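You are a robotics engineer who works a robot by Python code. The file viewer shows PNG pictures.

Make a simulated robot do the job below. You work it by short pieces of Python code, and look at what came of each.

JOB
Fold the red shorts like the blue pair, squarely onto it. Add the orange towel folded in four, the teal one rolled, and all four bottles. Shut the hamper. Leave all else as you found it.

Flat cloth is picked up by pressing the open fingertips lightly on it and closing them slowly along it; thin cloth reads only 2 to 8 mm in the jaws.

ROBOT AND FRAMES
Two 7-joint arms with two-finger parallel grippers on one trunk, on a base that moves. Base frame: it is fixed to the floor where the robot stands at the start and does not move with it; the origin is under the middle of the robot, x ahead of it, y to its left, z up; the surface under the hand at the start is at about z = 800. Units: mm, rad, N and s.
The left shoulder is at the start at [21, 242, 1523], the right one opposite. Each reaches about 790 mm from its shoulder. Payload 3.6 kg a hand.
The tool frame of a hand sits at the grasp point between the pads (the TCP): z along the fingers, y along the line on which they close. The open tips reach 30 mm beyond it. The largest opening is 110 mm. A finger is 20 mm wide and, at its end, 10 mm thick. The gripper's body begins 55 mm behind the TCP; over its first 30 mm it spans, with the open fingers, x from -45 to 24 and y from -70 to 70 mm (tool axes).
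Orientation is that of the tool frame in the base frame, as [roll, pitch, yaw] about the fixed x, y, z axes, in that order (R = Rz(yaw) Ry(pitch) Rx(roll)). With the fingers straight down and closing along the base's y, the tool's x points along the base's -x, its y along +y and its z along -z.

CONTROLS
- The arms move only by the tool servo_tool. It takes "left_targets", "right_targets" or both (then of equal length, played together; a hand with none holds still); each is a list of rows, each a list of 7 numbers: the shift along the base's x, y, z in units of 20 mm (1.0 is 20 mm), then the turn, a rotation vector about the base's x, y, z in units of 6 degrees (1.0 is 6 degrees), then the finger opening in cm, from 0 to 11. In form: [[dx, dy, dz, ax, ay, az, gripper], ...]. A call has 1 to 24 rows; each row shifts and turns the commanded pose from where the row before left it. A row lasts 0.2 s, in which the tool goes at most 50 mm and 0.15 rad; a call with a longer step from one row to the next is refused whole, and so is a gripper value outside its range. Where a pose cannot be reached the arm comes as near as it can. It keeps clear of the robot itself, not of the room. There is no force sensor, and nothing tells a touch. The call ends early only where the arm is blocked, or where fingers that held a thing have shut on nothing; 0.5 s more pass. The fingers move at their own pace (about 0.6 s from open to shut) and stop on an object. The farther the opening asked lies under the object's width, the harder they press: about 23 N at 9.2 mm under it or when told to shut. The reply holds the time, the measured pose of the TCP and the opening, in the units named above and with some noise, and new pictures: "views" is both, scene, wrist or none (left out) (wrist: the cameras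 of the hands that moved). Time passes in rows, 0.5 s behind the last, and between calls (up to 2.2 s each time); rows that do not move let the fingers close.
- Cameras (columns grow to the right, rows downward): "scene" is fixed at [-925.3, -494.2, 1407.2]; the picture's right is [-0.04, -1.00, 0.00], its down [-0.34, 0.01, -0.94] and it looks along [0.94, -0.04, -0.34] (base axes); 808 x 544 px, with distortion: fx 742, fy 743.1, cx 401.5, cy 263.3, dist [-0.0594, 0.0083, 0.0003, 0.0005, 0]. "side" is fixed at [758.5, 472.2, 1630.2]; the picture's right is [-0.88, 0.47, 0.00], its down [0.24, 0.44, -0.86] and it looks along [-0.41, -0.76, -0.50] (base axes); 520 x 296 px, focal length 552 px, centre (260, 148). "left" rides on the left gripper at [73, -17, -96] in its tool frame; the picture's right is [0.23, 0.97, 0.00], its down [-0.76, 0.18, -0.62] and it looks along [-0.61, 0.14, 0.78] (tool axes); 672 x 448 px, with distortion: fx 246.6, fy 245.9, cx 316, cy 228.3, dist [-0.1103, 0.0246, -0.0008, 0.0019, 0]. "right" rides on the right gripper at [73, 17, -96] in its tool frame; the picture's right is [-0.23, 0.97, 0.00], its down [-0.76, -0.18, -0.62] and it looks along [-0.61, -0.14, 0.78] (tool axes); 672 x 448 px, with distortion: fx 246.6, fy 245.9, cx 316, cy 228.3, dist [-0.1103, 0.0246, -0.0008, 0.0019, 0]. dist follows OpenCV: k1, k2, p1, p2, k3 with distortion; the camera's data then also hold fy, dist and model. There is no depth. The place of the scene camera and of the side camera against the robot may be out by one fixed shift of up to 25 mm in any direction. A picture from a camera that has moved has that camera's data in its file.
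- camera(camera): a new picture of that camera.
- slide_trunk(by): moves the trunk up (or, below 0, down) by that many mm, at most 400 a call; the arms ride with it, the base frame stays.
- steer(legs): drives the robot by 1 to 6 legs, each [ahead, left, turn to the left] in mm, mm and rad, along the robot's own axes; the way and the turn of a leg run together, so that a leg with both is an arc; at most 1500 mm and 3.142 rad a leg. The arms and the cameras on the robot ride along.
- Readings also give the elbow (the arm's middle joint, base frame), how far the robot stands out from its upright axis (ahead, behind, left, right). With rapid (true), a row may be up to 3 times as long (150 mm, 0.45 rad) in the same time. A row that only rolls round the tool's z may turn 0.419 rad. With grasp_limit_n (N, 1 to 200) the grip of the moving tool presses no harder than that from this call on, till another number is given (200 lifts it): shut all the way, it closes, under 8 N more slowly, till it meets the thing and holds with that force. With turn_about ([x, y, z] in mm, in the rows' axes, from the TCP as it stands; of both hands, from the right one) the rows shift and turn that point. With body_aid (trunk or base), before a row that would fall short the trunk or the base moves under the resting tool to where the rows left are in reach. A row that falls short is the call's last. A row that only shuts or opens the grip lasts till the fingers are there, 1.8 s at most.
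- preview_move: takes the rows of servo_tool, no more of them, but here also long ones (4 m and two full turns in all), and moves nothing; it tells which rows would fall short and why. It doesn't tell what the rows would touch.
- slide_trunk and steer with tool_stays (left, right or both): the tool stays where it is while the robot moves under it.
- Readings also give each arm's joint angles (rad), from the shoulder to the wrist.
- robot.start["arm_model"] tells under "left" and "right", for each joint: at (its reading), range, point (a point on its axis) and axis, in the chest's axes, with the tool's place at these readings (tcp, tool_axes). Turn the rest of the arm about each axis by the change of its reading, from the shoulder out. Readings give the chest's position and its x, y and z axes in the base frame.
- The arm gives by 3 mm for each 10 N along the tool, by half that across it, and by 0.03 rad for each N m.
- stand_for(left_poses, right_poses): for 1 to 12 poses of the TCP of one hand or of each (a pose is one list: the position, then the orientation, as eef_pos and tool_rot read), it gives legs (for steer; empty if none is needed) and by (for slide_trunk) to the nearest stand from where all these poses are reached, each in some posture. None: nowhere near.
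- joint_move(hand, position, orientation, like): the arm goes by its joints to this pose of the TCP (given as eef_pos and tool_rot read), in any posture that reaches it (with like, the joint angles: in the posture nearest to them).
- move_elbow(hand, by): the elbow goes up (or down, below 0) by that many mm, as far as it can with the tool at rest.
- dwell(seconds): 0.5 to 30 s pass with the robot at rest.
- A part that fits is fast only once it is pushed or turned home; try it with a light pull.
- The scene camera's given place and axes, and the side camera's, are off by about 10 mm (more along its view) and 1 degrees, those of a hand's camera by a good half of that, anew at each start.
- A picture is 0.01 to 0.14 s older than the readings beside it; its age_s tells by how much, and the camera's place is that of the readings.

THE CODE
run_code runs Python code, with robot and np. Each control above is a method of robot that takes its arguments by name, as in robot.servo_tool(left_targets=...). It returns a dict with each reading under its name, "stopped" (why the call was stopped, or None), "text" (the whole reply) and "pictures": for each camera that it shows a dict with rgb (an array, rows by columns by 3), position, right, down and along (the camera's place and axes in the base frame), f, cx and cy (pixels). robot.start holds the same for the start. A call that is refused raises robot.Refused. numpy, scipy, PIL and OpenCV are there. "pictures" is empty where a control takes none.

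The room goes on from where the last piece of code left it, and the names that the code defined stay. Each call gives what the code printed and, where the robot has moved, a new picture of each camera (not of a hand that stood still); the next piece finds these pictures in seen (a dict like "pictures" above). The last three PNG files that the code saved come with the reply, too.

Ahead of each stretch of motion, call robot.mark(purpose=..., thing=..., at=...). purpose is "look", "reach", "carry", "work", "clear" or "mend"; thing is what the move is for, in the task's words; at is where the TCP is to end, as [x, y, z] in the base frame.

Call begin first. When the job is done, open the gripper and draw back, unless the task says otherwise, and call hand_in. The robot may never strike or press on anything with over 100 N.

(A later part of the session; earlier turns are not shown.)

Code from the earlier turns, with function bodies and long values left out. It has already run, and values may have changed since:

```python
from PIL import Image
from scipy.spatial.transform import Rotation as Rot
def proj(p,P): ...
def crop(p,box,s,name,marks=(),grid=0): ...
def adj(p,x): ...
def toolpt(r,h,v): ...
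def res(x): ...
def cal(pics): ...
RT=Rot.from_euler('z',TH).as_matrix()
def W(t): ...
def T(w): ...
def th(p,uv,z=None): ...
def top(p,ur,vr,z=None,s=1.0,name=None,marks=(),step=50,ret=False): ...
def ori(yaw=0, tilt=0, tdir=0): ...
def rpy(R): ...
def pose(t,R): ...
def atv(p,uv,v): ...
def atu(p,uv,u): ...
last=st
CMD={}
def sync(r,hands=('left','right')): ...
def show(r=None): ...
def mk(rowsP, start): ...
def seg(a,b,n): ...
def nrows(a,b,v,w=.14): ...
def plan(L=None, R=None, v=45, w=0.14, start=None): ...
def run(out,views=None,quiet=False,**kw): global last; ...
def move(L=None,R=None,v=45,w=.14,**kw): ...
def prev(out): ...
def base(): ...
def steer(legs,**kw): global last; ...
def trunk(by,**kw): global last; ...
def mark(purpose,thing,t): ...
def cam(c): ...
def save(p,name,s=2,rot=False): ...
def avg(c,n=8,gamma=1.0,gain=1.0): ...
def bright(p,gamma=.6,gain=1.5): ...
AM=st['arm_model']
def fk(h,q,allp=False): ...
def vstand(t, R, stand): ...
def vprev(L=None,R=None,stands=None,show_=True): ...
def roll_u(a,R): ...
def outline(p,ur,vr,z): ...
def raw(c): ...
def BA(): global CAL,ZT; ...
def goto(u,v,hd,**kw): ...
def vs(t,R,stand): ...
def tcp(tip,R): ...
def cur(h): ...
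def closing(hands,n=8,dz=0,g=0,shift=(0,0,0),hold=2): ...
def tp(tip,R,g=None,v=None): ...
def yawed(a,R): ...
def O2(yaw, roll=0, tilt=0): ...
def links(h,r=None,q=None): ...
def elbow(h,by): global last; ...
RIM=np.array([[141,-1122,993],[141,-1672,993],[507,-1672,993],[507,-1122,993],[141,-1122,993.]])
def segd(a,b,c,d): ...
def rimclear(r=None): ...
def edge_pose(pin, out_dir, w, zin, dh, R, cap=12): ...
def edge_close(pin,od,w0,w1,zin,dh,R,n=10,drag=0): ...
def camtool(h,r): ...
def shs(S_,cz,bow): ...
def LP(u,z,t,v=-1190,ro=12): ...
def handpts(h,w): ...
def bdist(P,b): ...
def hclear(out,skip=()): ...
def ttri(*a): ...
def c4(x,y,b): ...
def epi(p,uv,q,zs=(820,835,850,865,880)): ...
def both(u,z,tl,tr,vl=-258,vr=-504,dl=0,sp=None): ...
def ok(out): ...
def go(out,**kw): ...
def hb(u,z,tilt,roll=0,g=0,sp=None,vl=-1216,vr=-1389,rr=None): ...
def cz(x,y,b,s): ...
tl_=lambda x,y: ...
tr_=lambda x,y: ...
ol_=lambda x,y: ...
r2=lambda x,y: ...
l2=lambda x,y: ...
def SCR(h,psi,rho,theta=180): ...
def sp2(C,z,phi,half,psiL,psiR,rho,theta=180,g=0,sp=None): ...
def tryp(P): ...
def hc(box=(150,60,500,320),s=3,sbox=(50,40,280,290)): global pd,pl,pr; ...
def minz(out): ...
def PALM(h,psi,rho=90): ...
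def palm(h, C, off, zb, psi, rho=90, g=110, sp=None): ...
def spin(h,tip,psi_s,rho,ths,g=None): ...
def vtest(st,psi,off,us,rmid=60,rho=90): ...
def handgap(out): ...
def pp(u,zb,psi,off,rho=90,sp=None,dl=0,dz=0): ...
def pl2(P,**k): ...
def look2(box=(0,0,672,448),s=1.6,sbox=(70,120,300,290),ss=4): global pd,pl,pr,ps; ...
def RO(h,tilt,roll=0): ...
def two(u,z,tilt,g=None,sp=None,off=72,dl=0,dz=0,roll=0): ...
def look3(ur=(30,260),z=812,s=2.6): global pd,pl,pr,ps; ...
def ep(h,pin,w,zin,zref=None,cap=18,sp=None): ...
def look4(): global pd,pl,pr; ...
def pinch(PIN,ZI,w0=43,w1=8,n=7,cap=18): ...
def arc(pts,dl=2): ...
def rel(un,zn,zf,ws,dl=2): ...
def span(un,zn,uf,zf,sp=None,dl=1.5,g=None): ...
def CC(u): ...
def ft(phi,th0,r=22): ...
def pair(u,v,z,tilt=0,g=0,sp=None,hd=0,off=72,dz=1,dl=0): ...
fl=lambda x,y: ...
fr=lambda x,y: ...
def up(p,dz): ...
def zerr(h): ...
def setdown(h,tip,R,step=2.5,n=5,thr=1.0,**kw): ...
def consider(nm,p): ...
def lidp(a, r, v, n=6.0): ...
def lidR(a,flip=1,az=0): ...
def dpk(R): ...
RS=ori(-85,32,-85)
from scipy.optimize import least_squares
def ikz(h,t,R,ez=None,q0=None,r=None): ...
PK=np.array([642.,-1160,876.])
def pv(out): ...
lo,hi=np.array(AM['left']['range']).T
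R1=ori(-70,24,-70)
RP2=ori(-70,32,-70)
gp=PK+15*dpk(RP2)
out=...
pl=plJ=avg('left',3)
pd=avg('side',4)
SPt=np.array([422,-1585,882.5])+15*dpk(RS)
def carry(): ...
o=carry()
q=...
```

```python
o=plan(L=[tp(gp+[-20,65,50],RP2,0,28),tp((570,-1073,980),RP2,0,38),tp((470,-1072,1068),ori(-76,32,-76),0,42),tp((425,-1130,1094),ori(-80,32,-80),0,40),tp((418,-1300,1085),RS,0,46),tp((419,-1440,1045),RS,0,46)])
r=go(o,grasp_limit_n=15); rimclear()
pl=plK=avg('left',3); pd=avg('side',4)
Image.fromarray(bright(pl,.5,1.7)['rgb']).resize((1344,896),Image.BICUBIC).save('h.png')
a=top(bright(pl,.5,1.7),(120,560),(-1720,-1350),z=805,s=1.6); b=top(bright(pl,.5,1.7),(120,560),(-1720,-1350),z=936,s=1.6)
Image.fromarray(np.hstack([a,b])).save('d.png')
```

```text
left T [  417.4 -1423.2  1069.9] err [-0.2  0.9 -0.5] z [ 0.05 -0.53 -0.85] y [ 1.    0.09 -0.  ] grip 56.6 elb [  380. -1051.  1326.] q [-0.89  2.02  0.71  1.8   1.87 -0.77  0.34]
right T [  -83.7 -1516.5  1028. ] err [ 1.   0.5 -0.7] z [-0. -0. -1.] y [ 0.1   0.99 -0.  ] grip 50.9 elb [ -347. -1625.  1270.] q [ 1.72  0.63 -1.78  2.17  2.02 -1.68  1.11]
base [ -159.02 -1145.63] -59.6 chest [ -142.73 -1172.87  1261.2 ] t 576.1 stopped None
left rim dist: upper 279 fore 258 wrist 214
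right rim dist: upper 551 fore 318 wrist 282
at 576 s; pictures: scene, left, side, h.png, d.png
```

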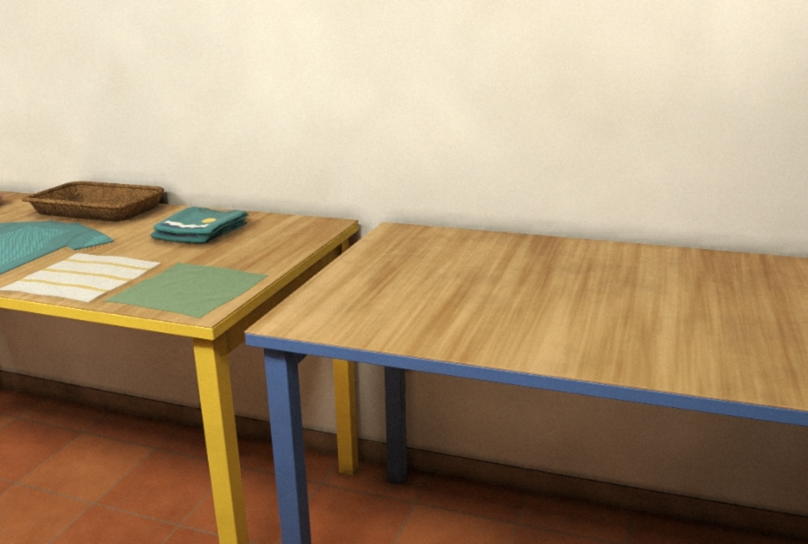

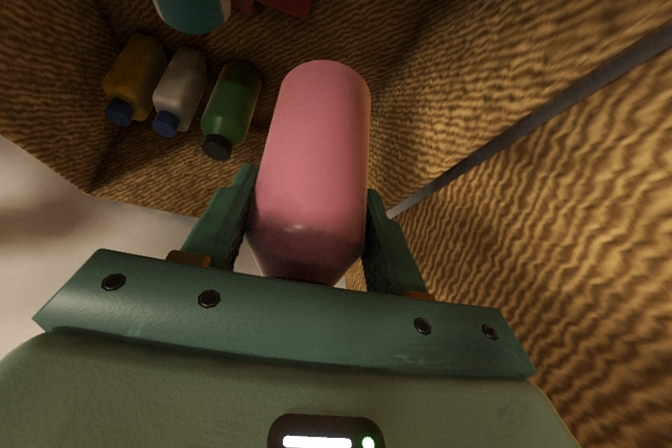

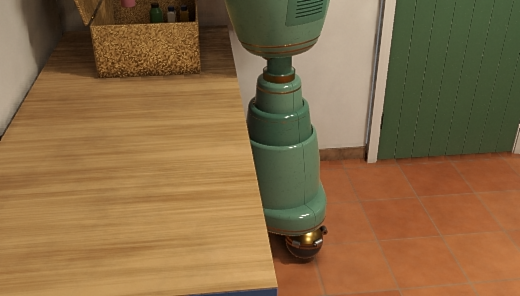

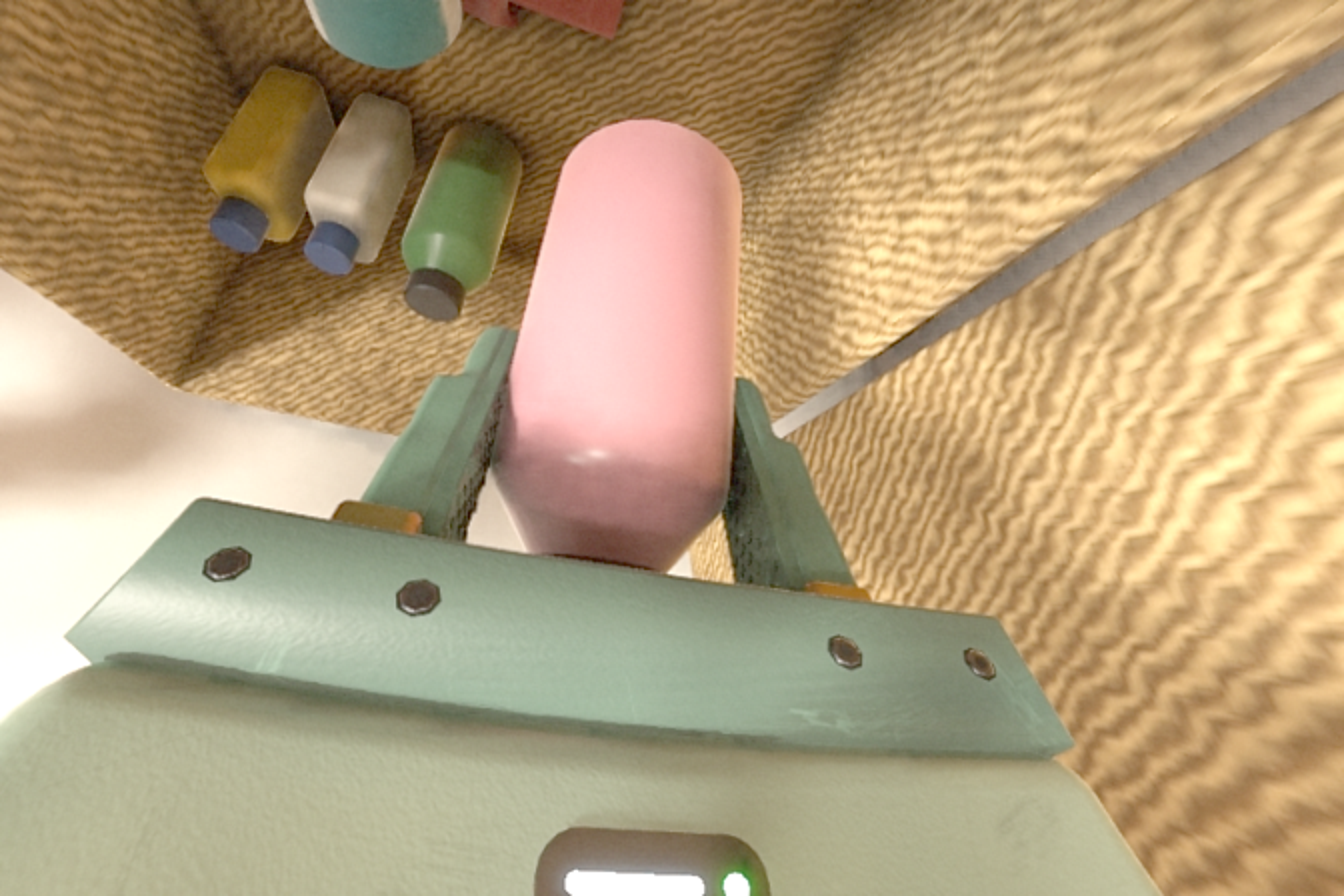

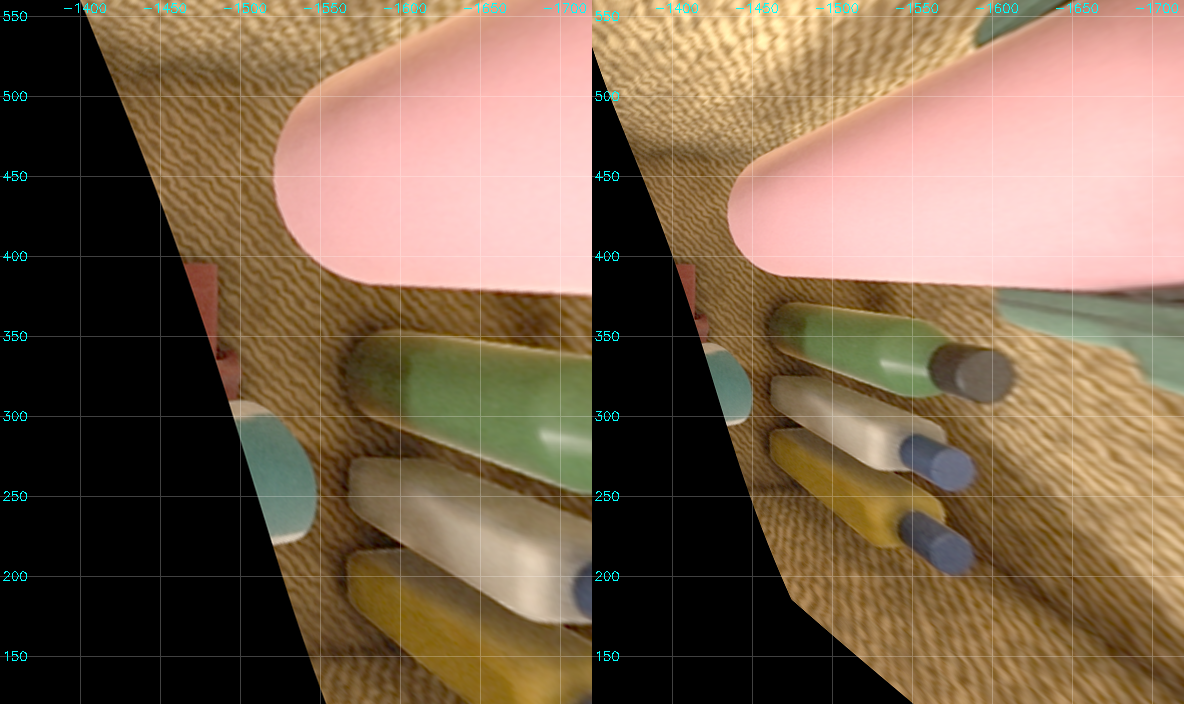

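```python
SPt=np.array([424,-1586,882.5])+15*dpk(RS)
OBST={'backs':((512,524),(-1690,-1128),(797,994)),'lidlow':((522,550),(-1690,-1128),(994,1050)),'green':((295,353),(-1625,-1567),(800,900)),'gcap':((305,343),(-1615,-1577),(900,937)),'roll':((255,328),(-1490,-1190),(850,912))}
mark('carry','pink bottle',tcp(SPt,RS))
o=plan(L=[tp((422,-1545,1005),RS,0,44),tp(up(SPt,70),RS,0,36),tp(up(SPt,16),RS,0,24),tp(up(SPt,5),RS,0,11)]); hclear(o,skip=('back',))
print(pv(plan(L=[tp((422,-1545,1005),RS,0,44),tp(up(SPt,70),RS,0,36),tp(up(SPt,-10),RS,0,24)])))
r=go(o,grasp_limit_n=15); rimclear(); print(zerr('left'))
pl=avg('left',3)
Image.fromarray(bright(pl,.5,1.7)['rgb']).save('h.png')
```

```text
left {'right': (58, 5), 'backs': (32, 9), 'lidlow': (42, 6), 'green': (48, 9), 'gcap': (31, 9), 'roll': (50, 9)}
left hand would fall short: row 5, 6, 7, 8, 9, 10 (row 5: joint 1, 2 at its end (1 is at the shoulder); short by 19.0 mm and 0.0 rad; another posture 
left hand would fall short: row 5, 6, 7, 8, 9, 10 (row 5: joint 1, 2 at its end (1 is at the shoulder); short by 19.0 mm and 0.0 rad; another posture of the arm reaches the last pose; with body_aid the robot looks for a place from which the rows are in reach)
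Traceback (most recent call last):
  File "code249", line 6, in <module>
    r=go(o,grasp_limit_n=15); rimclear(); print(zerr('left'))
  File "code96", line 9, in go
    ok(out); r=run(out,**kw)
    ~~^^^^^
  File "code96", line 7, in ok
    if 'every row is in reach' not in r['text']: print(r['text']); raise RuntimeError('short')
                                                                   ^^^^^^^^^^^^^^^^^^^^^^^^^^^
RuntimeError: short
at 576 s; pictures: scene, side
```

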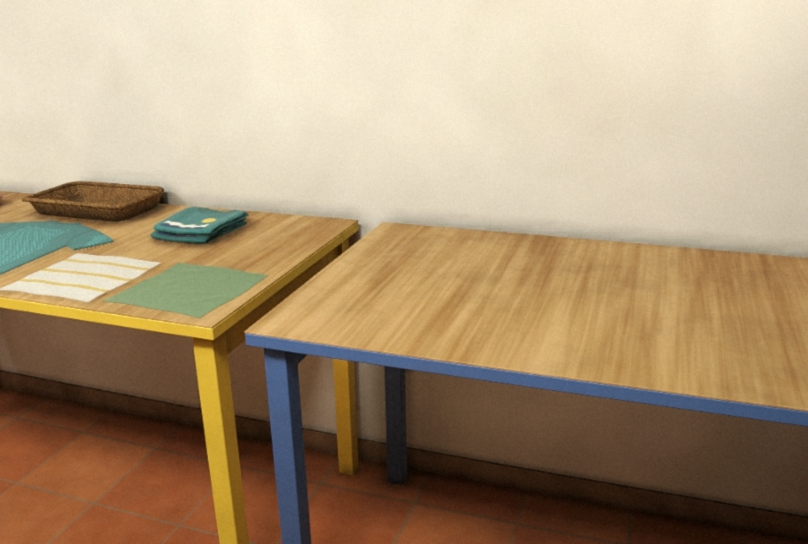

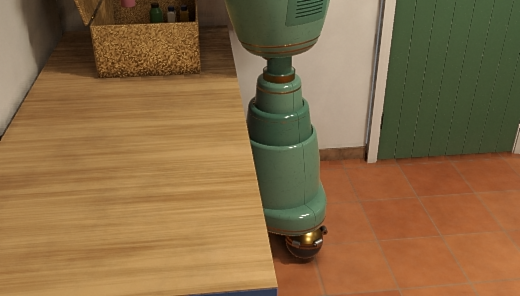

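```python
for (u_,v_,az) in [(430,-1540,-75),(440,-1510,-70),(448,-1480,-65),(450,-1450,-65),(452,-1420,-65),(450,-1450,-80),(452,-1420,-55)]:
    R_=ori(az,32,az); t_=np.array([u_,v_,882.5])+15*dpk(R_)
    o=plan(L=[tp(up(t_,110),R_,0,36),tp(up(t_,40),R_,0,30),tp(up(t_,-8),R_,0,20)])
    print(u_,v_,az,len(o['left']),pv(o))
    q=np.array(last['left_joint angles']); s=''
    for ez in(1330,1310,1290,1270,1250):
        q,e=ikz('left',tcp(t_,R_),R_,ez,q); s+=' | %d: %.2f %.2f %.2f q5 %.2f q6 %.2f'%(links('left',q=q)[3][2],q[0],q[1],q[2],q[4],q[5])
    print('    ',s)
```

```text
430 -1540 -75 10 left hand would fall short: row 6, 7, 8, 9, 10 (row 6: joint 1, 2 at its end (1 is at the shoulder); short by 18.0 mm and 0.0 rad; another posture of 
      | 1289: -1.29 2.94 -0.03 q5 1.35 q6 0.27 | 1287: -1.30 2.95 -0.04 q5 1.32 q6 0.28 | 1285: -1.30 2.95 -0.04 q5 1.30 q6 0.28 | 1270: -1.36 3.19 -0.42 q5 1.60 q6 0.59 | 1250: -1.44 3.31 -0.66 q5 1.71 q6 0.77
440 -1510 -70 9 left hand would fall short: row 6, 7, 8, 9 (row 6: joint 1, 2 at its end (1 is at the shoulder); short by 13.0 mm and 0.0 rad; another posture of the 
      | 1300: -1.25 2.90 -0.04 q5 1.70 q6 0.23 | 1298: -1.26 2.91 -0.05 q5 1.67 q6 0.25 | 1290: -1.27 2.73 0.20 q5 1.66 q6 0.03 | 1270: -1.35 2.56 0.49 q5 1.50 q6 -0.20 | 1250: -1.43 2.46 0.71 q5 1.46 q6 -0.35
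448 -1480 -65 9 left hand would fall short: row 7, 8, 9 (row 7: joint 1, 2 at its end (1 is at the shoulder); short by 7.0 mm and 0.0 rad; another posture of the arm 
      | 1303: -1.22 2.68 0.18 q5 0.07 q6 -0.11 | 1303: -1.23 2.71 0.13 q5 -0.36 q6 -0.11 | 1297: -1.24 2.65 0.22 q5 0.27 q6 -0.11 | 1271: -1.34 2.45 0.54 q5 1.14 q6 -0.30 | 1250: -1.43 2.36 0.75 q5 1.22 q6 -0.43
450 -1450 -65 9 left hand would fall short: row 8, 9 (row 8: joint 1, 2 at its end (1 is at the shoulder); short by 5.0 mm and 0.0 rad; another posture of the arm rea
      | 1311: -1.19 2.63 0.13 q5 -0.18 q6 -0.17 | 1309: -1.19 2.62 0.14 q5 -0.22 q6 -0.17 | 1293: -1.24 2.47 0.34 q5 0.67 q6 -0.21 | 1270: -1.33 2.34 0.57 q5 1.02 q6 -0.34 | 1250: -1.43 2.26 0.77 q5 1.12 q6 -0.45
452 -1420 -65 9 left hand would fall short: row 9 (row 9: joint 1 at its end (1 is at the shoulder); short by 12.0 mm and 0.0 rad; another posture of the arm reaches 
      | 1316: -1.15 2.55 0.11 q5 -0.22 q6 -0.22 | 1311: -1.16 2.50 0.17 q5 -0.03 q6 -0.21 | 1291: -1.22 2.35 0.37 q5 0.65 q6 -0.26 | 1270: -1.31 2.24 0.58 q5 0.93 q6 -0.37 | 1250: -1.42 2.16 0.78 q5 1.05 q6 -0.47
450 -1450 -80 9 left hand would fall short: row 7, 8, 9 (row 7: joint 1 at its end (1 is at the shoulder); short by 4.0 mm and 0.0 rad; another posture of the arm rea
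      | 1311: -1.20 2.75 -0.08 q5 1.55 q6 0.40 | 1309: -1.21 2.76 -0.09 q5 1.54 q6 0.40 | 1293: -1.23 2.49 0.26 q5 0.98 q6 0.08 | 1285: -1.26 2.44 0.35 q5 0.04 q6 0.05 | 1250: -1.42 2.25 0.74 q5 -1.60 q6 0.29
452 -1420 -55 10 left hand would fall short: row 10 (row 10: joint 1, 2 at its end (1 is at the shoulder); short by 7.0 mm and 0.0 rad; another posture of the arm reac
      | 1320: -1.15 2.61 0.10 q5 0.17 q6 -0.31 | 1310: -1.17 2.52 0.21 q5 0.43 q6 -0.33 | 1290: -1.23 2.37 0.41 q5 0.74 q6 -0.43 | 1270: -1.32 2.26 0.59 q5 0.88 q6 -0.53 | 1250: -1.42 2.18 0.78 q5 0.96 q6 -0.61
at 576 s; pictures: scene, side
```

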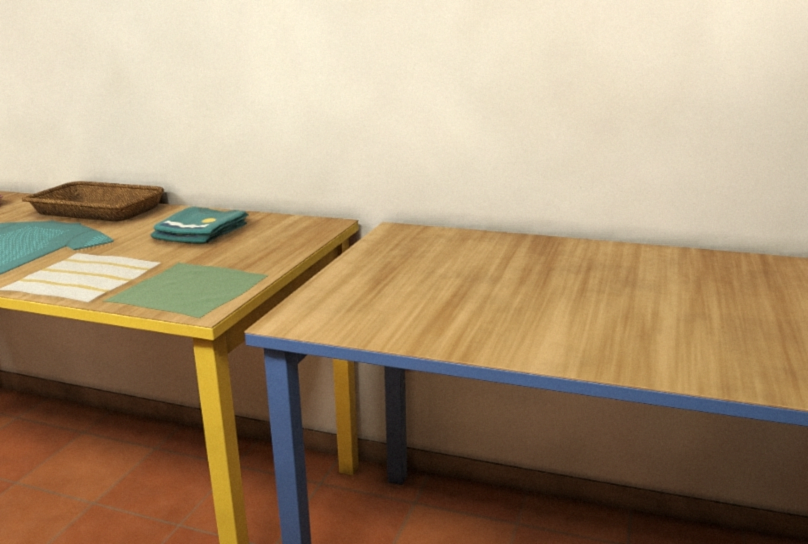

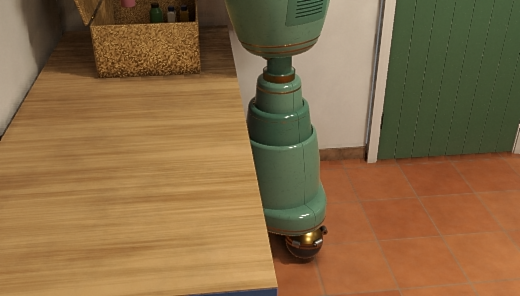

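```python
print(np.array(last['chest axes']).round(3))
def fake(cz,b=None):
    b=base() if b is None else b
    ah=np.interp(cz,[1100,1170,1200,1232,1261,1323,1374,1450],[92,63,52,41,32,19,12,4]); sp=ah/372; h_=np.radians(b[2])
    A=RT@Rot.from_euler('z',h_).as_matrix()@Rot.from_euler('y',np.arcsin(sp)).as_matrix()
    d=dict(last); d['chest axes']=A.T; d['chest position']=W([b[0]+ah*np.cos(h_),b[1]+ah*np.sin(h_),cz]); return d
print(np.array(fake(1261)['chest axes']).round(3))
for cz in(1215,1185):
  rr=fake(cz)
  for (u_,v_,az) in [(424,-1586,-85),(436,-1530,-72),(446,-1480,-65),(450,-1440,-62)]:
    R_=ori(az,32,az); t_=np.array([u_,v_,882.5])+15*dpk(R_)
    q=np.array([-1.2,2.3,.6,1.4,1.2,-.4,.3]); s=''
    for ez in(cz,cz+25,cz+50,cz+70):
        q,e=ikz('left',tcp(t_,R_),R_,ez,q,rr); s+=' | %d: %.2f %.2f %.2f q5 %.2f q6 %.2f'%(links('left',rr,q=q)[3][2],q[0],q[1],q[2],q[4],q[5])
    print(cz,u_,v_,az,s)
```

```text
[[ 0.15 -0.98 -0.09]
 [ 0.99  0.15 -0.  ]
 [ 0.01 -0.09  1.  ]]
[[ 0.16 -0.98 -0.09]
 [ 0.99  0.16  0.  ]
 [ 0.01 -0.09  1.  ]]
1215 424 -1586 -85  | 1214: -1.36 2.58 0.77 q5 2.24 q6 -0.45 | 1238: -1.27 2.70 0.48 q5 2.79 q6 -0.33 | 1257: -1.20 2.89 0.12 q5 3.84 q6 -0.35 | 1262: -1.19 2.98 -0.03 q5 4.21 q6 -0.42
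1215 436 -1530 -72  | 1215: -1.36 2.37 0.88 q5 1.51 q6 -0.54 | 1239: -1.25 2.46 0.66 q5 1.56 q6 -0.39 | 1264: -1.15 2.58 0.42 q5 1.67 q6 -0.21 | 1281: -1.10 2.70 0.23 q5 2.06 q6 -0.05
1215 446 -1480 -65  | 1215: -1.34 2.22 0.90 q5 1.27 q6 -0.63 | 1239: -1.22 2.29 0.68 q5 1.25 q6 -0.51 | 1264: -1.12 2.40 0.47 q5 1.18 q6 -0.36 | 1284: -1.06 2.52 0.30 q5 1.00 q6 -0.23
1215 450 -1440 -62  | 1215: -1.33 2.09 0.89 q5 1.16 q6 -0.68 | 1239: -1.18 2.17 0.66 q5 1.12 q6 -0.57 | 1264: -1.08 2.28 0.46 q5 1.03 q6 -0.44 | 1284: -1.01 2.38 0.31 q5 0.86 q6 -0.34
1185 424 -1586 -85  | 1184: -1.34 2.46 0.98 q5 1.94 q6 -0.61 | 1209: -1.23 2.53 0.75 q5 2.15 q6 -0.47 | 1234: -1.14 2.64 0.50 q5 2.56 q6 -0.34 | 1251: -1.08 2.77 0.27 q5 3.26 q6 -0.28
1185 436 -1530 -72  | 1185: -1.33 2.27 1.03 q5 1.48 q6 -0.70 | 1209: -1.21 2.33 0.82 q5 1.52 q6 -0.57 | 1234: -1.10 2.42 0.61 q5 1.56 q6 -0.43 | 1254: -1.03 2.52 0.44 q5 1.61 q6 -0.29
1185 446 -1480 -65  | 1185: -1.32 2.12 1.02 q5 1.32 q6 -0.78 | 1209: -1.17 2.19 0.81 q5 1.31 q6 -0.67 | 1234: -1.06 2.27 0.61 q5 1.29 q6 -0.54 | 1254: -0.98 2.35 0.45 q5 1.25 q6 -0.43
1185 450 -1440 -62  | 1185: -1.29 2.01 1.00 q5 1.24 q6 -0.82 | 1209: -1.12 2.07 0.76 q5 1.21 q6 -0.71 | 1234: -1.00 2.15 0.56 q5 1.17 q6 -0.59 | 1254: -0.92 2.24 0.41 q5 1.11 q6 -0.49
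at 576 s; pictures: none, as the robot has not moved
```

```python
RS2=ori(-64,32,-64); SPt=np.array([445,-1470,882.5])+15*dpk(RS2)
mark('carry','pink bottle',tcp(SPt,RS2))
r=trunk(-62); print(r['text'][:120])
o=plan(L=[tp(up(SPt,75),RS2,0,30),tp(up(SPt,30),RS2,0,24),tp(up(SPt,6),RS2,0,13)]); hclear(o,skip=('back',))
o2=plan(L=[tp(up(SPt,75),RS2,0,30),tp(up(SPt,30),RS2,0,24),tp(up(SPt,-8),RS2,70,10)]); print(pv(o2)); hclear(o2,skip=('back',))
assert 'every' in pv(o2)
r=go(o,grasp_limit_n=15); rimclear(); print(zerr('left'))
pl=avg('left',3)
Image.fromarray(bright(pl,.5,1.7)['rgb']).save('h.png')
top(bright(pl,.5,1.7),(250,560),(-1680,-1330),z=805,s=2.2,name='d.png')
```

```text
left T [  417.6 -1423.8  1009.1] err [0. 0. 0.] z [ 0.05 -0.53 -0.85] y [1.   0.09 0.  ] grip 56.6 elb [  378. -1068.  1304.] q [-0.6   2.11  0.38  1.87  1.93 -0.58  0.29]
right T [  -84.4 -1516.4   966.7] err [0. 0. 0.] z [-0. -0. -1.] y [ 0.11  0.99 -0.  ] grip 50.9 elb [ -334. -1637.  1242.] q [ 1.91  0.61 -1.94  2.23  2.   -1.52  1.1 ]
base [ -159.02 -1145.63] -59.6 chest [ -135.22 -1187.76  1199.1 ] t 577.5 stopped None
time: 577.5
left_eef_pos: [211.4, -1716.6, 1009.1]
left_tool_rot: [-3.142, 0.56, 1.288]
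left_grip_width: 56.6
left_joint
left {'backs': (22, 4), 'lidlow': (32, 2), 'roll': (23, 6)}
every row is in reach
left {'backs': (19, 8), 'lidlow': (32, 2), 'roll': (20, 8)}
left T [  442.2 -1463.9   899.5] err [ 0.7 -1.  -1.7] z [ 0.23 -0.48 -0.85] y [ 0.9   0.44 -0.  ] grip 56.6 elb [  379. -1166.  1264.] q [-1.02  2.35  0.45  1.67  1.2  -0.42  1.29]
right T [  -83.5 -1517.2   965.6] err [ 0.9 -0.8 -1.1] z [-0. -0. -1.] y [ 0.11  0.99 -0.  ] grip 50.9 elb [ -334. -1637.  1241.] q [ 1.91  0.61 -1.94  2.23  1.99 -1.52  1.1 ]
base [ -158.98 -1145.72] -59.6 chest [ -133.95 -1189.09  1198.9 ] t 579.2 stopped None
left rim dist: upper 213 fore 128 wrist 98
right rim dist: upper 516 fore 277 wrist 249
-1.7207214423461892
at 579 s; pictures: scene, right, left, side, h.png, d.png
```

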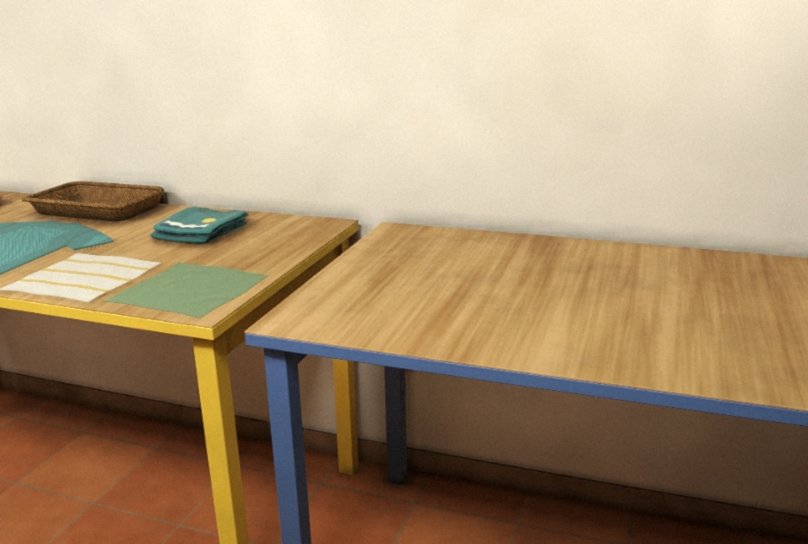

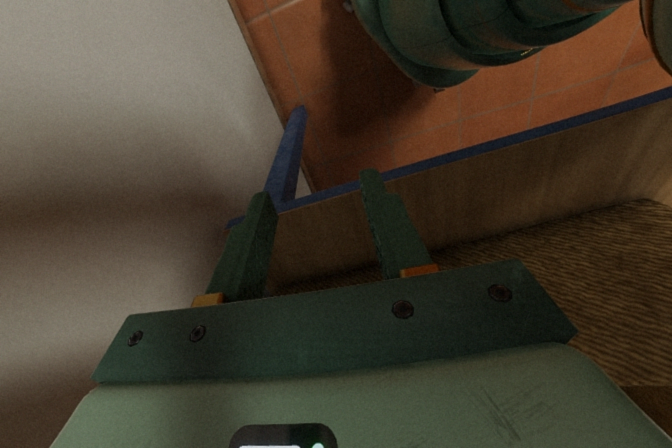

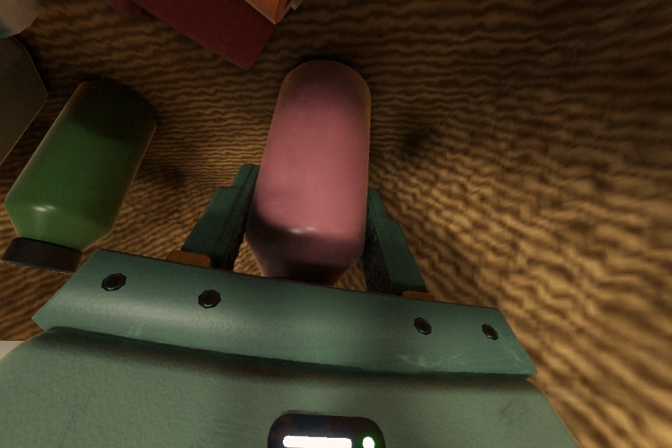

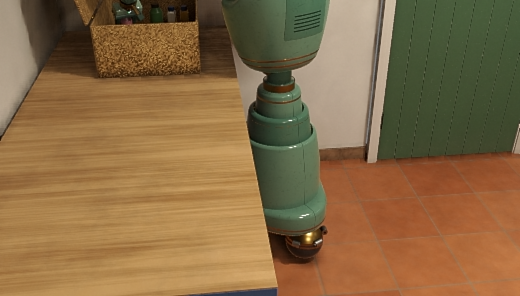

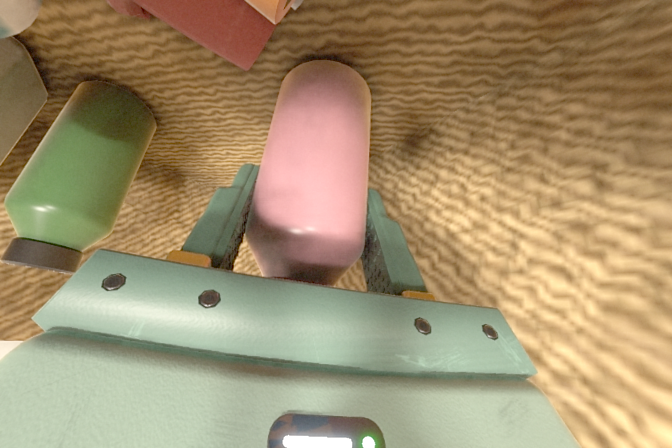

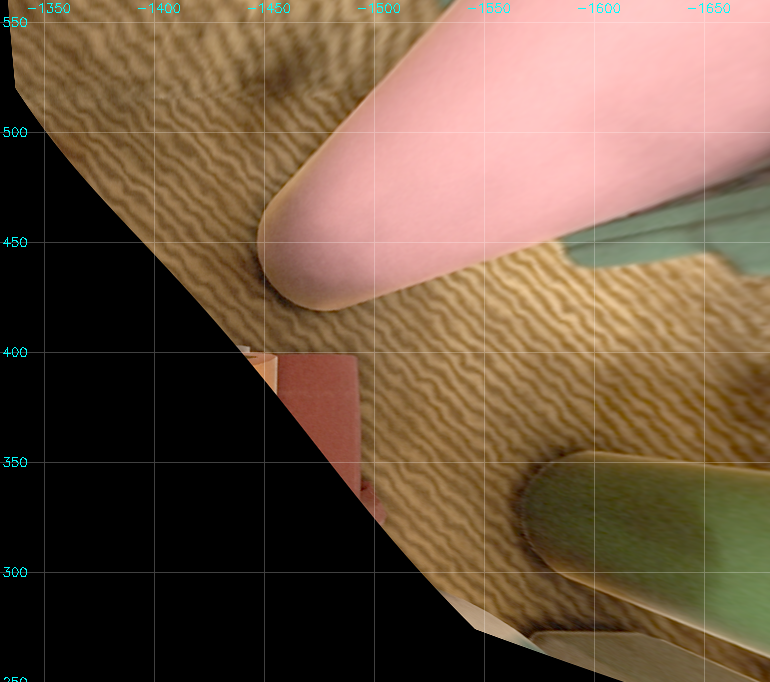

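```python
tP=setdown('left',up(SPt,-0.5),RS2,step=2.2,n=4,thr=-0.2,grasp_limit_n=15); print(tP); show()
pl=avg('left',3)
Image.fromarray(bright(pl,.5,1.7)['rgb']).save('h.png')
# lid with the left hand on its left edge: feasible elbow swivels from candidate stands
HG=np.array([519.,996.]); LV=-1130
def scan(t,R_,rr,n=24):
    # all IK solutions round the swivel circle, normal shoulder branch first
    sols=[]; rng=np.random.default_rng(0)
    A=np.array(rr['chest axes']).T; c=np.array(rr['chest position'])
    for k in range(n):
        q0=rng.uniform(lo,hi); q0[3]=1.6; q0[1]=rng.uniform(0,1.4)
        def f(q):
            p,Rr=fk('left',q); return np.r_[A@p+c-W(t),200*Rot.from_matrix(A@Rr@R_.T).as_rotvec(),.3*(q-q0)]
        s=least_squares(f,q0,bounds=(lo+.03,hi-.03),max_nfev=40)
        if np.abs(s.fun[:6]).max()<1: sols.append((s.x,links('left',rr,q=s.x)[3]))
    return sols
for st in [(-159,-1146,-59.6,1199),(-165,-1090,-40,1230)]:
    rr=fake(st[3],np.array(st[:3])); print(st)
    for a in(105,50,3):
        R_=lidR(a,1); so=scan(tcp(lidp(a,240,LV-22),R_),R_,rr,14)
        for q,e in sorted(so,key=lambda s:s[1][2]): print('  ',a,q.round(2),e.round())
```

```text
869.2792785576536 1.08 56.6
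[  448.48 -1477.14   869.28]
left T [  441.3 -1463.8   895.8] err [-0.2 -0.9  1.1] z [ 0.23 -0.48 -0.85] y [ 0.9   0.44 -0.  ] grip 56.6 elb [  379. -1167.  1260.] q [-1.04  2.34  0.47  1.66  1.18 -0.42  1.31]
right T [  -84.4 -1516.9   965.8] err [-0.  -0.5 -0.9] z [-0. -0. -1.] y [ 0.11  0.99 -0.  ] grip 50.9 elb [ -334. -1637.  1241.] q [ 1.91  0.61 -1.94  2.23  1.99 -1.52  1.1 ]
base [ -158.98 -1145.72] -59.6 chest [ -135.04 -1188.77  1199.2 ] t 579.8 stopped None
(-159, -1146, -59.6, 1199)
Traceback (most recent call last):
  File "code253", line 20, in <module>
    R_=lidR(a,1); so=scan(tcp(lidp(a,240,LV-22),R_),R_,rr,14)
                     ~~~~^^^^^^^^^^^^^^^^^^^^^^^^^^^^^^^^^^^^
  File "code253", line 14, in scan
    s=least_squares(f,q0,bounds=(lo+.03,hi-.03),max_nfev=40)
ValueError: Initial guess is outside of provided bounds
at 580 s; pictures: scene, left, side, h.png
```

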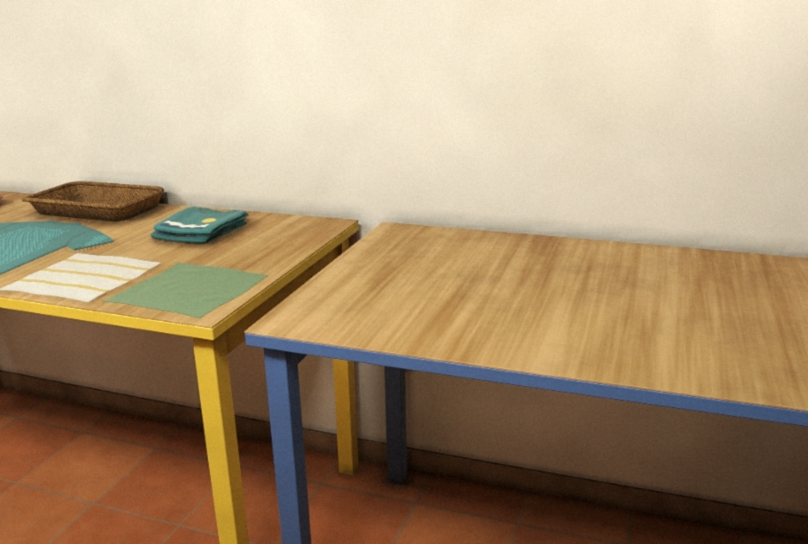

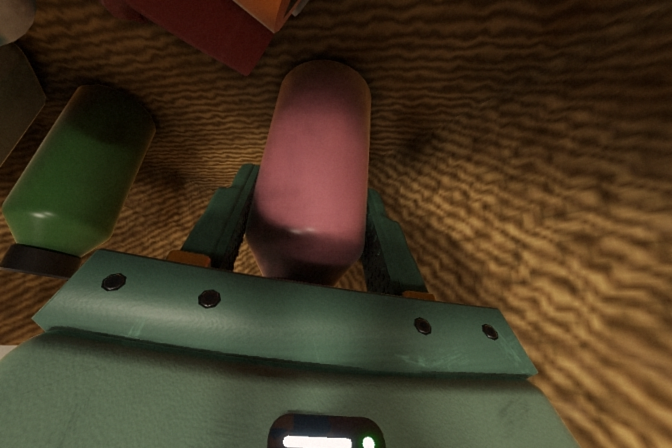

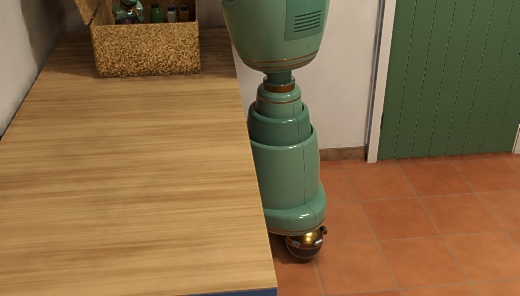

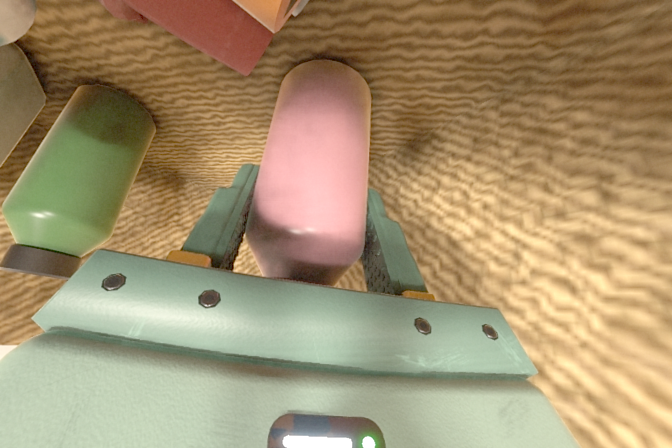

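```python
def scan(t,R_,rr,n=24,h='left'):
    sols=[]; rng=np.random.default_rng(0); lo,hi=np.array(AM[h]['range']).T
    A=np.array(rr['chest axes']).T; c=np.array(rr['chest position'])
    for k in range(n):
        q0=rng.uniform(lo+.1,hi-.1); q0[3]=1.6
        def f(q):
            p,Rr=fk(h,q); return np.r_[A@p+c-W(t),200*Rot.from_matrix(A@Rr@R_.T).as_rotvec(),.3*(q-q0)]
        s=least_squares(f,q0,bounds=(lo+.02,hi-.02),max_nfev=30)
        if np.abs(s.fun[:6]).max()<1: sols.append((s.x,links(h,rr,q=s.x)[3]))
    return sols
import time; t0=time.time()
for st in [(-159,-1146,-59.6,1199)]:
    rr=fake(st[3],np.array(st[:3])); print(st)
    for a in(105,50,3):
        R_=lidR(a,1); so=scan(tcp(lidp(a,230,LV-22),R_),R_,rr,20)
        for q,e in sorted(so,key=lambda s:s[1][2]): print('  ',a,q.round(2),e.round())
print(time.time()-t0)
ret=[tp(tP-70*dpk(RS2),RS2,74),tp((415,-1400,1020),RS2,74),tp((430,-1200,1120),ori(-80,55,-80),60),tp((520,-1080,1190),ori(-88,80,-88),50)]
for r_ in(200,240,280):
  for az in(0,-25,25):
    w2=ret+[tp(lidp(105,r_,LV+40),lidR(105,1,az))]+[tp(lidp(a,r_,LV-22),lidR(a,1,az)) for a in(105,92,80,68,55,42,30,16,3)]+[tp(lidp(3,r_,LV+40),lidR(3,1,az))]
    print(r_,az,robot.preview_move(left_targets=mk([(W(w[0]),w[1],60.) for w in w2],CMD['left']))['text'][:170])
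```

```text
(-159, -1146, -59.6, 1199)
   105 [ 0.37  1.    1.14  1.24  2.6  -2.14  0.12] [ 348. -984. 1058.]
   105 [ 0.18  1.05  1.15  1.24 -1.78  1.98  1.83] [ 340. -957. 1064.]
   105 [ 0.86  0.88  1.21  1.24  2.7  -2.84  0.69] [  372. -1062.  1070.]
   105 [ 0.86  0.88  1.21  1.24  2.7  -2.84  0.69] [  372. -1062.  1070.]
   105 [-0.17  1.12  1.19  1.24  2.81 -1.75 -0.22] [ 326. -917. 1086.]
   105 [-0.23  1.13  1.21  1.25 -1.35  1.72  1.83] [ 324. -911. 1091.]
   105 [ 2.01  1.93 -1.63  1.25 -0.66  1.47  1.6 ] [ 307. -864. 1170.]
   105 [ 1.87  1.93 -1.57  1.25 -0.56  1.45  1.55] [ 305. -862. 1184.]
   105 [ 1.6   1.94 -1.46  1.25 -0.39  1.45  1.44] [ 304. -860. 1209.]
   105 [ 1.55  1.94 -1.44  1.24 -2.67 -1.45 -0.89] [ 304. -861. 1214.]
   105 [ 1.09  1.98 -1.27  1.25 -0.06  1.5   1.2 ] [ 305. -870. 1260.]
   105 [ 0.59  2.06 -1.16  1.25  0.25  1.67  0.92] [ 313. -903. 1313.]
   105 [ 0.14  2.17 -1.15  1.25 -1.36 -1.98 -1.23] [ 328. -958. 1349.]
   105 [ 2.81  0.86  1.91  1.24 -0.59 -2.52 -0.96] [  352. -1036.  1355.]
   50 [ 0.21  0.48  1.53  2.19  2.84 -2.31 -0.26] [  242. -1017.   934.]
   50 [ 0.21  0.48  1.53  2.19  2.84 -2.31 -0.26] [  242. -1017.   934.]
   50 [ 0.28  0.48  1.53  2.19 -2.08  2.41  1.14] [  250. -1032.   935.]
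   50 [-0.02  0.49  1.51  2.19 -1.73  2.    1.28] [ 215. -964.  938.]
   50 [-0.42  0.52  1.49  2.19  2.73 -1.57 -0.96] [ 172. -878.  978.]
   50 [-0.49  0.52  1.49  2.19  2.74 -1.51 -1.02] [ 166. -866.  988.]
   50 [-1.07  0.56  1.49  2.19 -0.68  1.13  0.89] [ 134. -789. 1106.]
   50 [ 1.56  2.55 -1.64  2.19 -2.69 -1.07 -2.23] [ 137. -778. 1231.]
   50 [ 1.56  2.55 -1.64  2.19 -0.11  1.07  0.34] [ 137. -778. 1232.]
   50 [ 1.56  2.55 -1.64  2.19 -0.11  1.07  0.34] [ 137. -778. 1232.]
   50 [ 1.56  2.55 -1.63  2.19 -0.11  1.07  0.33] [ 137. -778. 1232.]
   50 [ 1.04  2.53 -1.6   2.19 -2.13 -1.29 -2.65] [ 168. -822. 1345.]
   50 [ 0.66  2.52 -1.56  2.19  0.42  1.59 -0.6 ] [ 203. -881. 1403.]
   50 [ 2.86  0.58  1.65  2.19 -0.06  2.84 -1.81] [  307. -1075.  1418.]
   50 [ 0.43  2.53 -1.54  2.19  0.43  1.8  -0.81] [ 228. -925. 1425.]
   50 [ 2.95  0.59  1.64  2.19 -0.87 -2.61 -2.57] [  298. -1056.  1426.]
   50 [ 2.95  0.59  1.64  2.19  0.12  2.61 -1.58] [  298. -1056.  1426.]
   50 [ 2.95  0.59  1.64  2.19  0.12  2.61 -1.58] [  298. -1056.  1426.]
   50 [ 0.21  2.53 -1.53  2.19 -1.39 -2.03 -2.81] [ 253. -970. 1435.]
   3 [ 0.11 -0.11  1.66  2.24 -2.45  2.84 -0.57] [   75. -1076.   883.]
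   3 [-0.22 -0.1   1.43  2.24 -1.84  2.16 -0.2 ] [  30. -994.  902.]
   3 [-0.42 -0.06  1.3   2.24 -1.61  1.89 -0.16] [  14. -943.  927.]
   3 [-0.45 -0.05  1.29  2.24  2.73 -1.85 -2.13] [  12. -936.  931.]
   3 [-0.7   0.05  1.13  2.24 -1.3   1.54 -0.2 ] [   8. -873.  980.]
   3 [-1.13  0.31  0.92  2.24 -0.74  1.14 -0.53] [  50. -791. 1094.]
   3 [ 1.64  2.55 -2.31  2.24 -0.17  1.05 -1.08] [ 128. -775. 1195.]
   3 [ 1.64  2.55 -2.31  2.24 -0.17  1.05 -1.08] [ 128. -775. 1195.]
   3 [ 1.64  2.55 -2.31  2.24 -0.17  1.05 -1.08] [ 128. -775. 1195.]
   3 [-1.03  2.16 -0.96  2.24 -0.1   2.84  2.94] [  396. -1076.  1241.]
   3 [-1.01  2.16 -0.97  2.25 -0.07  2.8   2.98] [  396. -1074.  1243.]
   3 [ 2.57  1.1   1.94  2.24  0.29  2.27 -2.76] [  380. -1011.  1278.]
   3 [ 2.86  1.14  1.75  2.24  0.36  2.07 -2.57] [ 365. -977. 1290.]
1.991748332977295
200 0 every row is in reach
200 -25 every row is in reach
200 25 left hand would fall short: row 11, 12, 13, 14, 15 (row 11: joint 2 at its end (1 is at the shoulder); short by 33.0 mm and 0.157 rad; another posture of the arm reaches 
240 0 every row is in reach
240 -25 every row is in reach
240 25 left hand would fall short: row 11, 12, 13, 14, 15 (row 11: joint 1, 2, 4 at its end (1 is at the shoulder); short by 19.0 mm and 0.07 rad; another posture of the arm rea
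280 0 left hand would fall short: row 14, 15 (row 14: the arm would meet the robot's body; short by 55.0 mm and 0.209 rad; another posture of the arm reaches the last pose; wit
280 -25 every row is in reach
280 25 left hand would fall short: row 11, 12, 13, 14, 15 (row 11: joint 2, 4 at its end (1 is at the shoulder); short by 28.0 mm and 0.087 rad; another posture of the arm reach
at 580 s; pictures: scene, side
```

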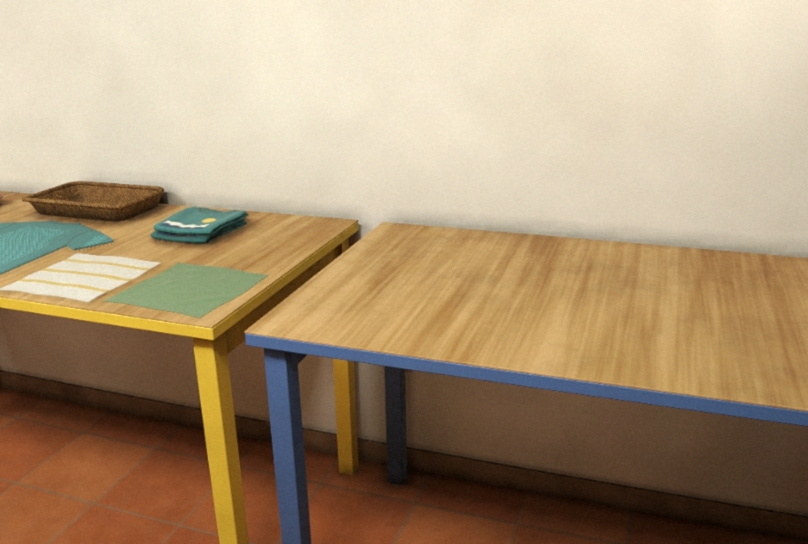

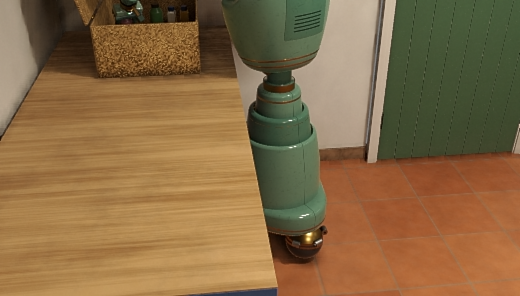

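```python
mark('clear','pink bottle',(425,-1300,1100))
o=plan(L=[tp(up(tP,1.5),RS2,65),tp(up(tP,2),RS2,74),tp(tP-30*dpk(RS2)+[0,0,2],RS2,75,16),tp(tP-85*dpk(RS2),RS2,75,28),tp((420,-1385,1015),ori(-70,32,-70),72,40),tp((420,-1270,1085),ori(-80,36,-80),60,44)])
hclear(o,skip=('back',))
r=go(o,grasp_limit_n=15)
pl=plL=avg('left',4); pd=avg('side',4)
Image.fromarray(bright(pl,.5,1.7)['rgb']).resize((1344,896),Image.BICUBIC).save('h.png')
crop(bright(pd,.7,1.2),(60,0,220,90),6,'d.png',grid=10)
```

```text
left {'backs': (17, 1), 'lidlow': (41, 0), 'roll': (22, 0)}
left T [  417.3 -1253.4  1108.3] err [ 0.3 -0.8 -1. ] z [ 0.1  -0.58 -0.81] y [0.98 0.17 0.  ] grip 60.0 elb [ 287. -883. 1326.] q [ 0.78  2.12 -0.74  2.2   2.25 -0.81  0.01]
right T [  -84.1 -1516.8   965.8] err [ 0.3 -0.4 -0.9] z [-0. -0. -1.] y [ 0.1   0.99 -0.  ] grip 50.9 elb [ -334. -1637.  1241.] q [ 1.91  0.61 -1.94  2.23  1.99 -1.52  1.1 ]
base [ -158.98 -1145.72] -59.6 chest [ -134.86 -1188.7   1199.2 ] t 583.6 stopped None
at 584 s; pictures: scene, left, side, h.png, d.png
```

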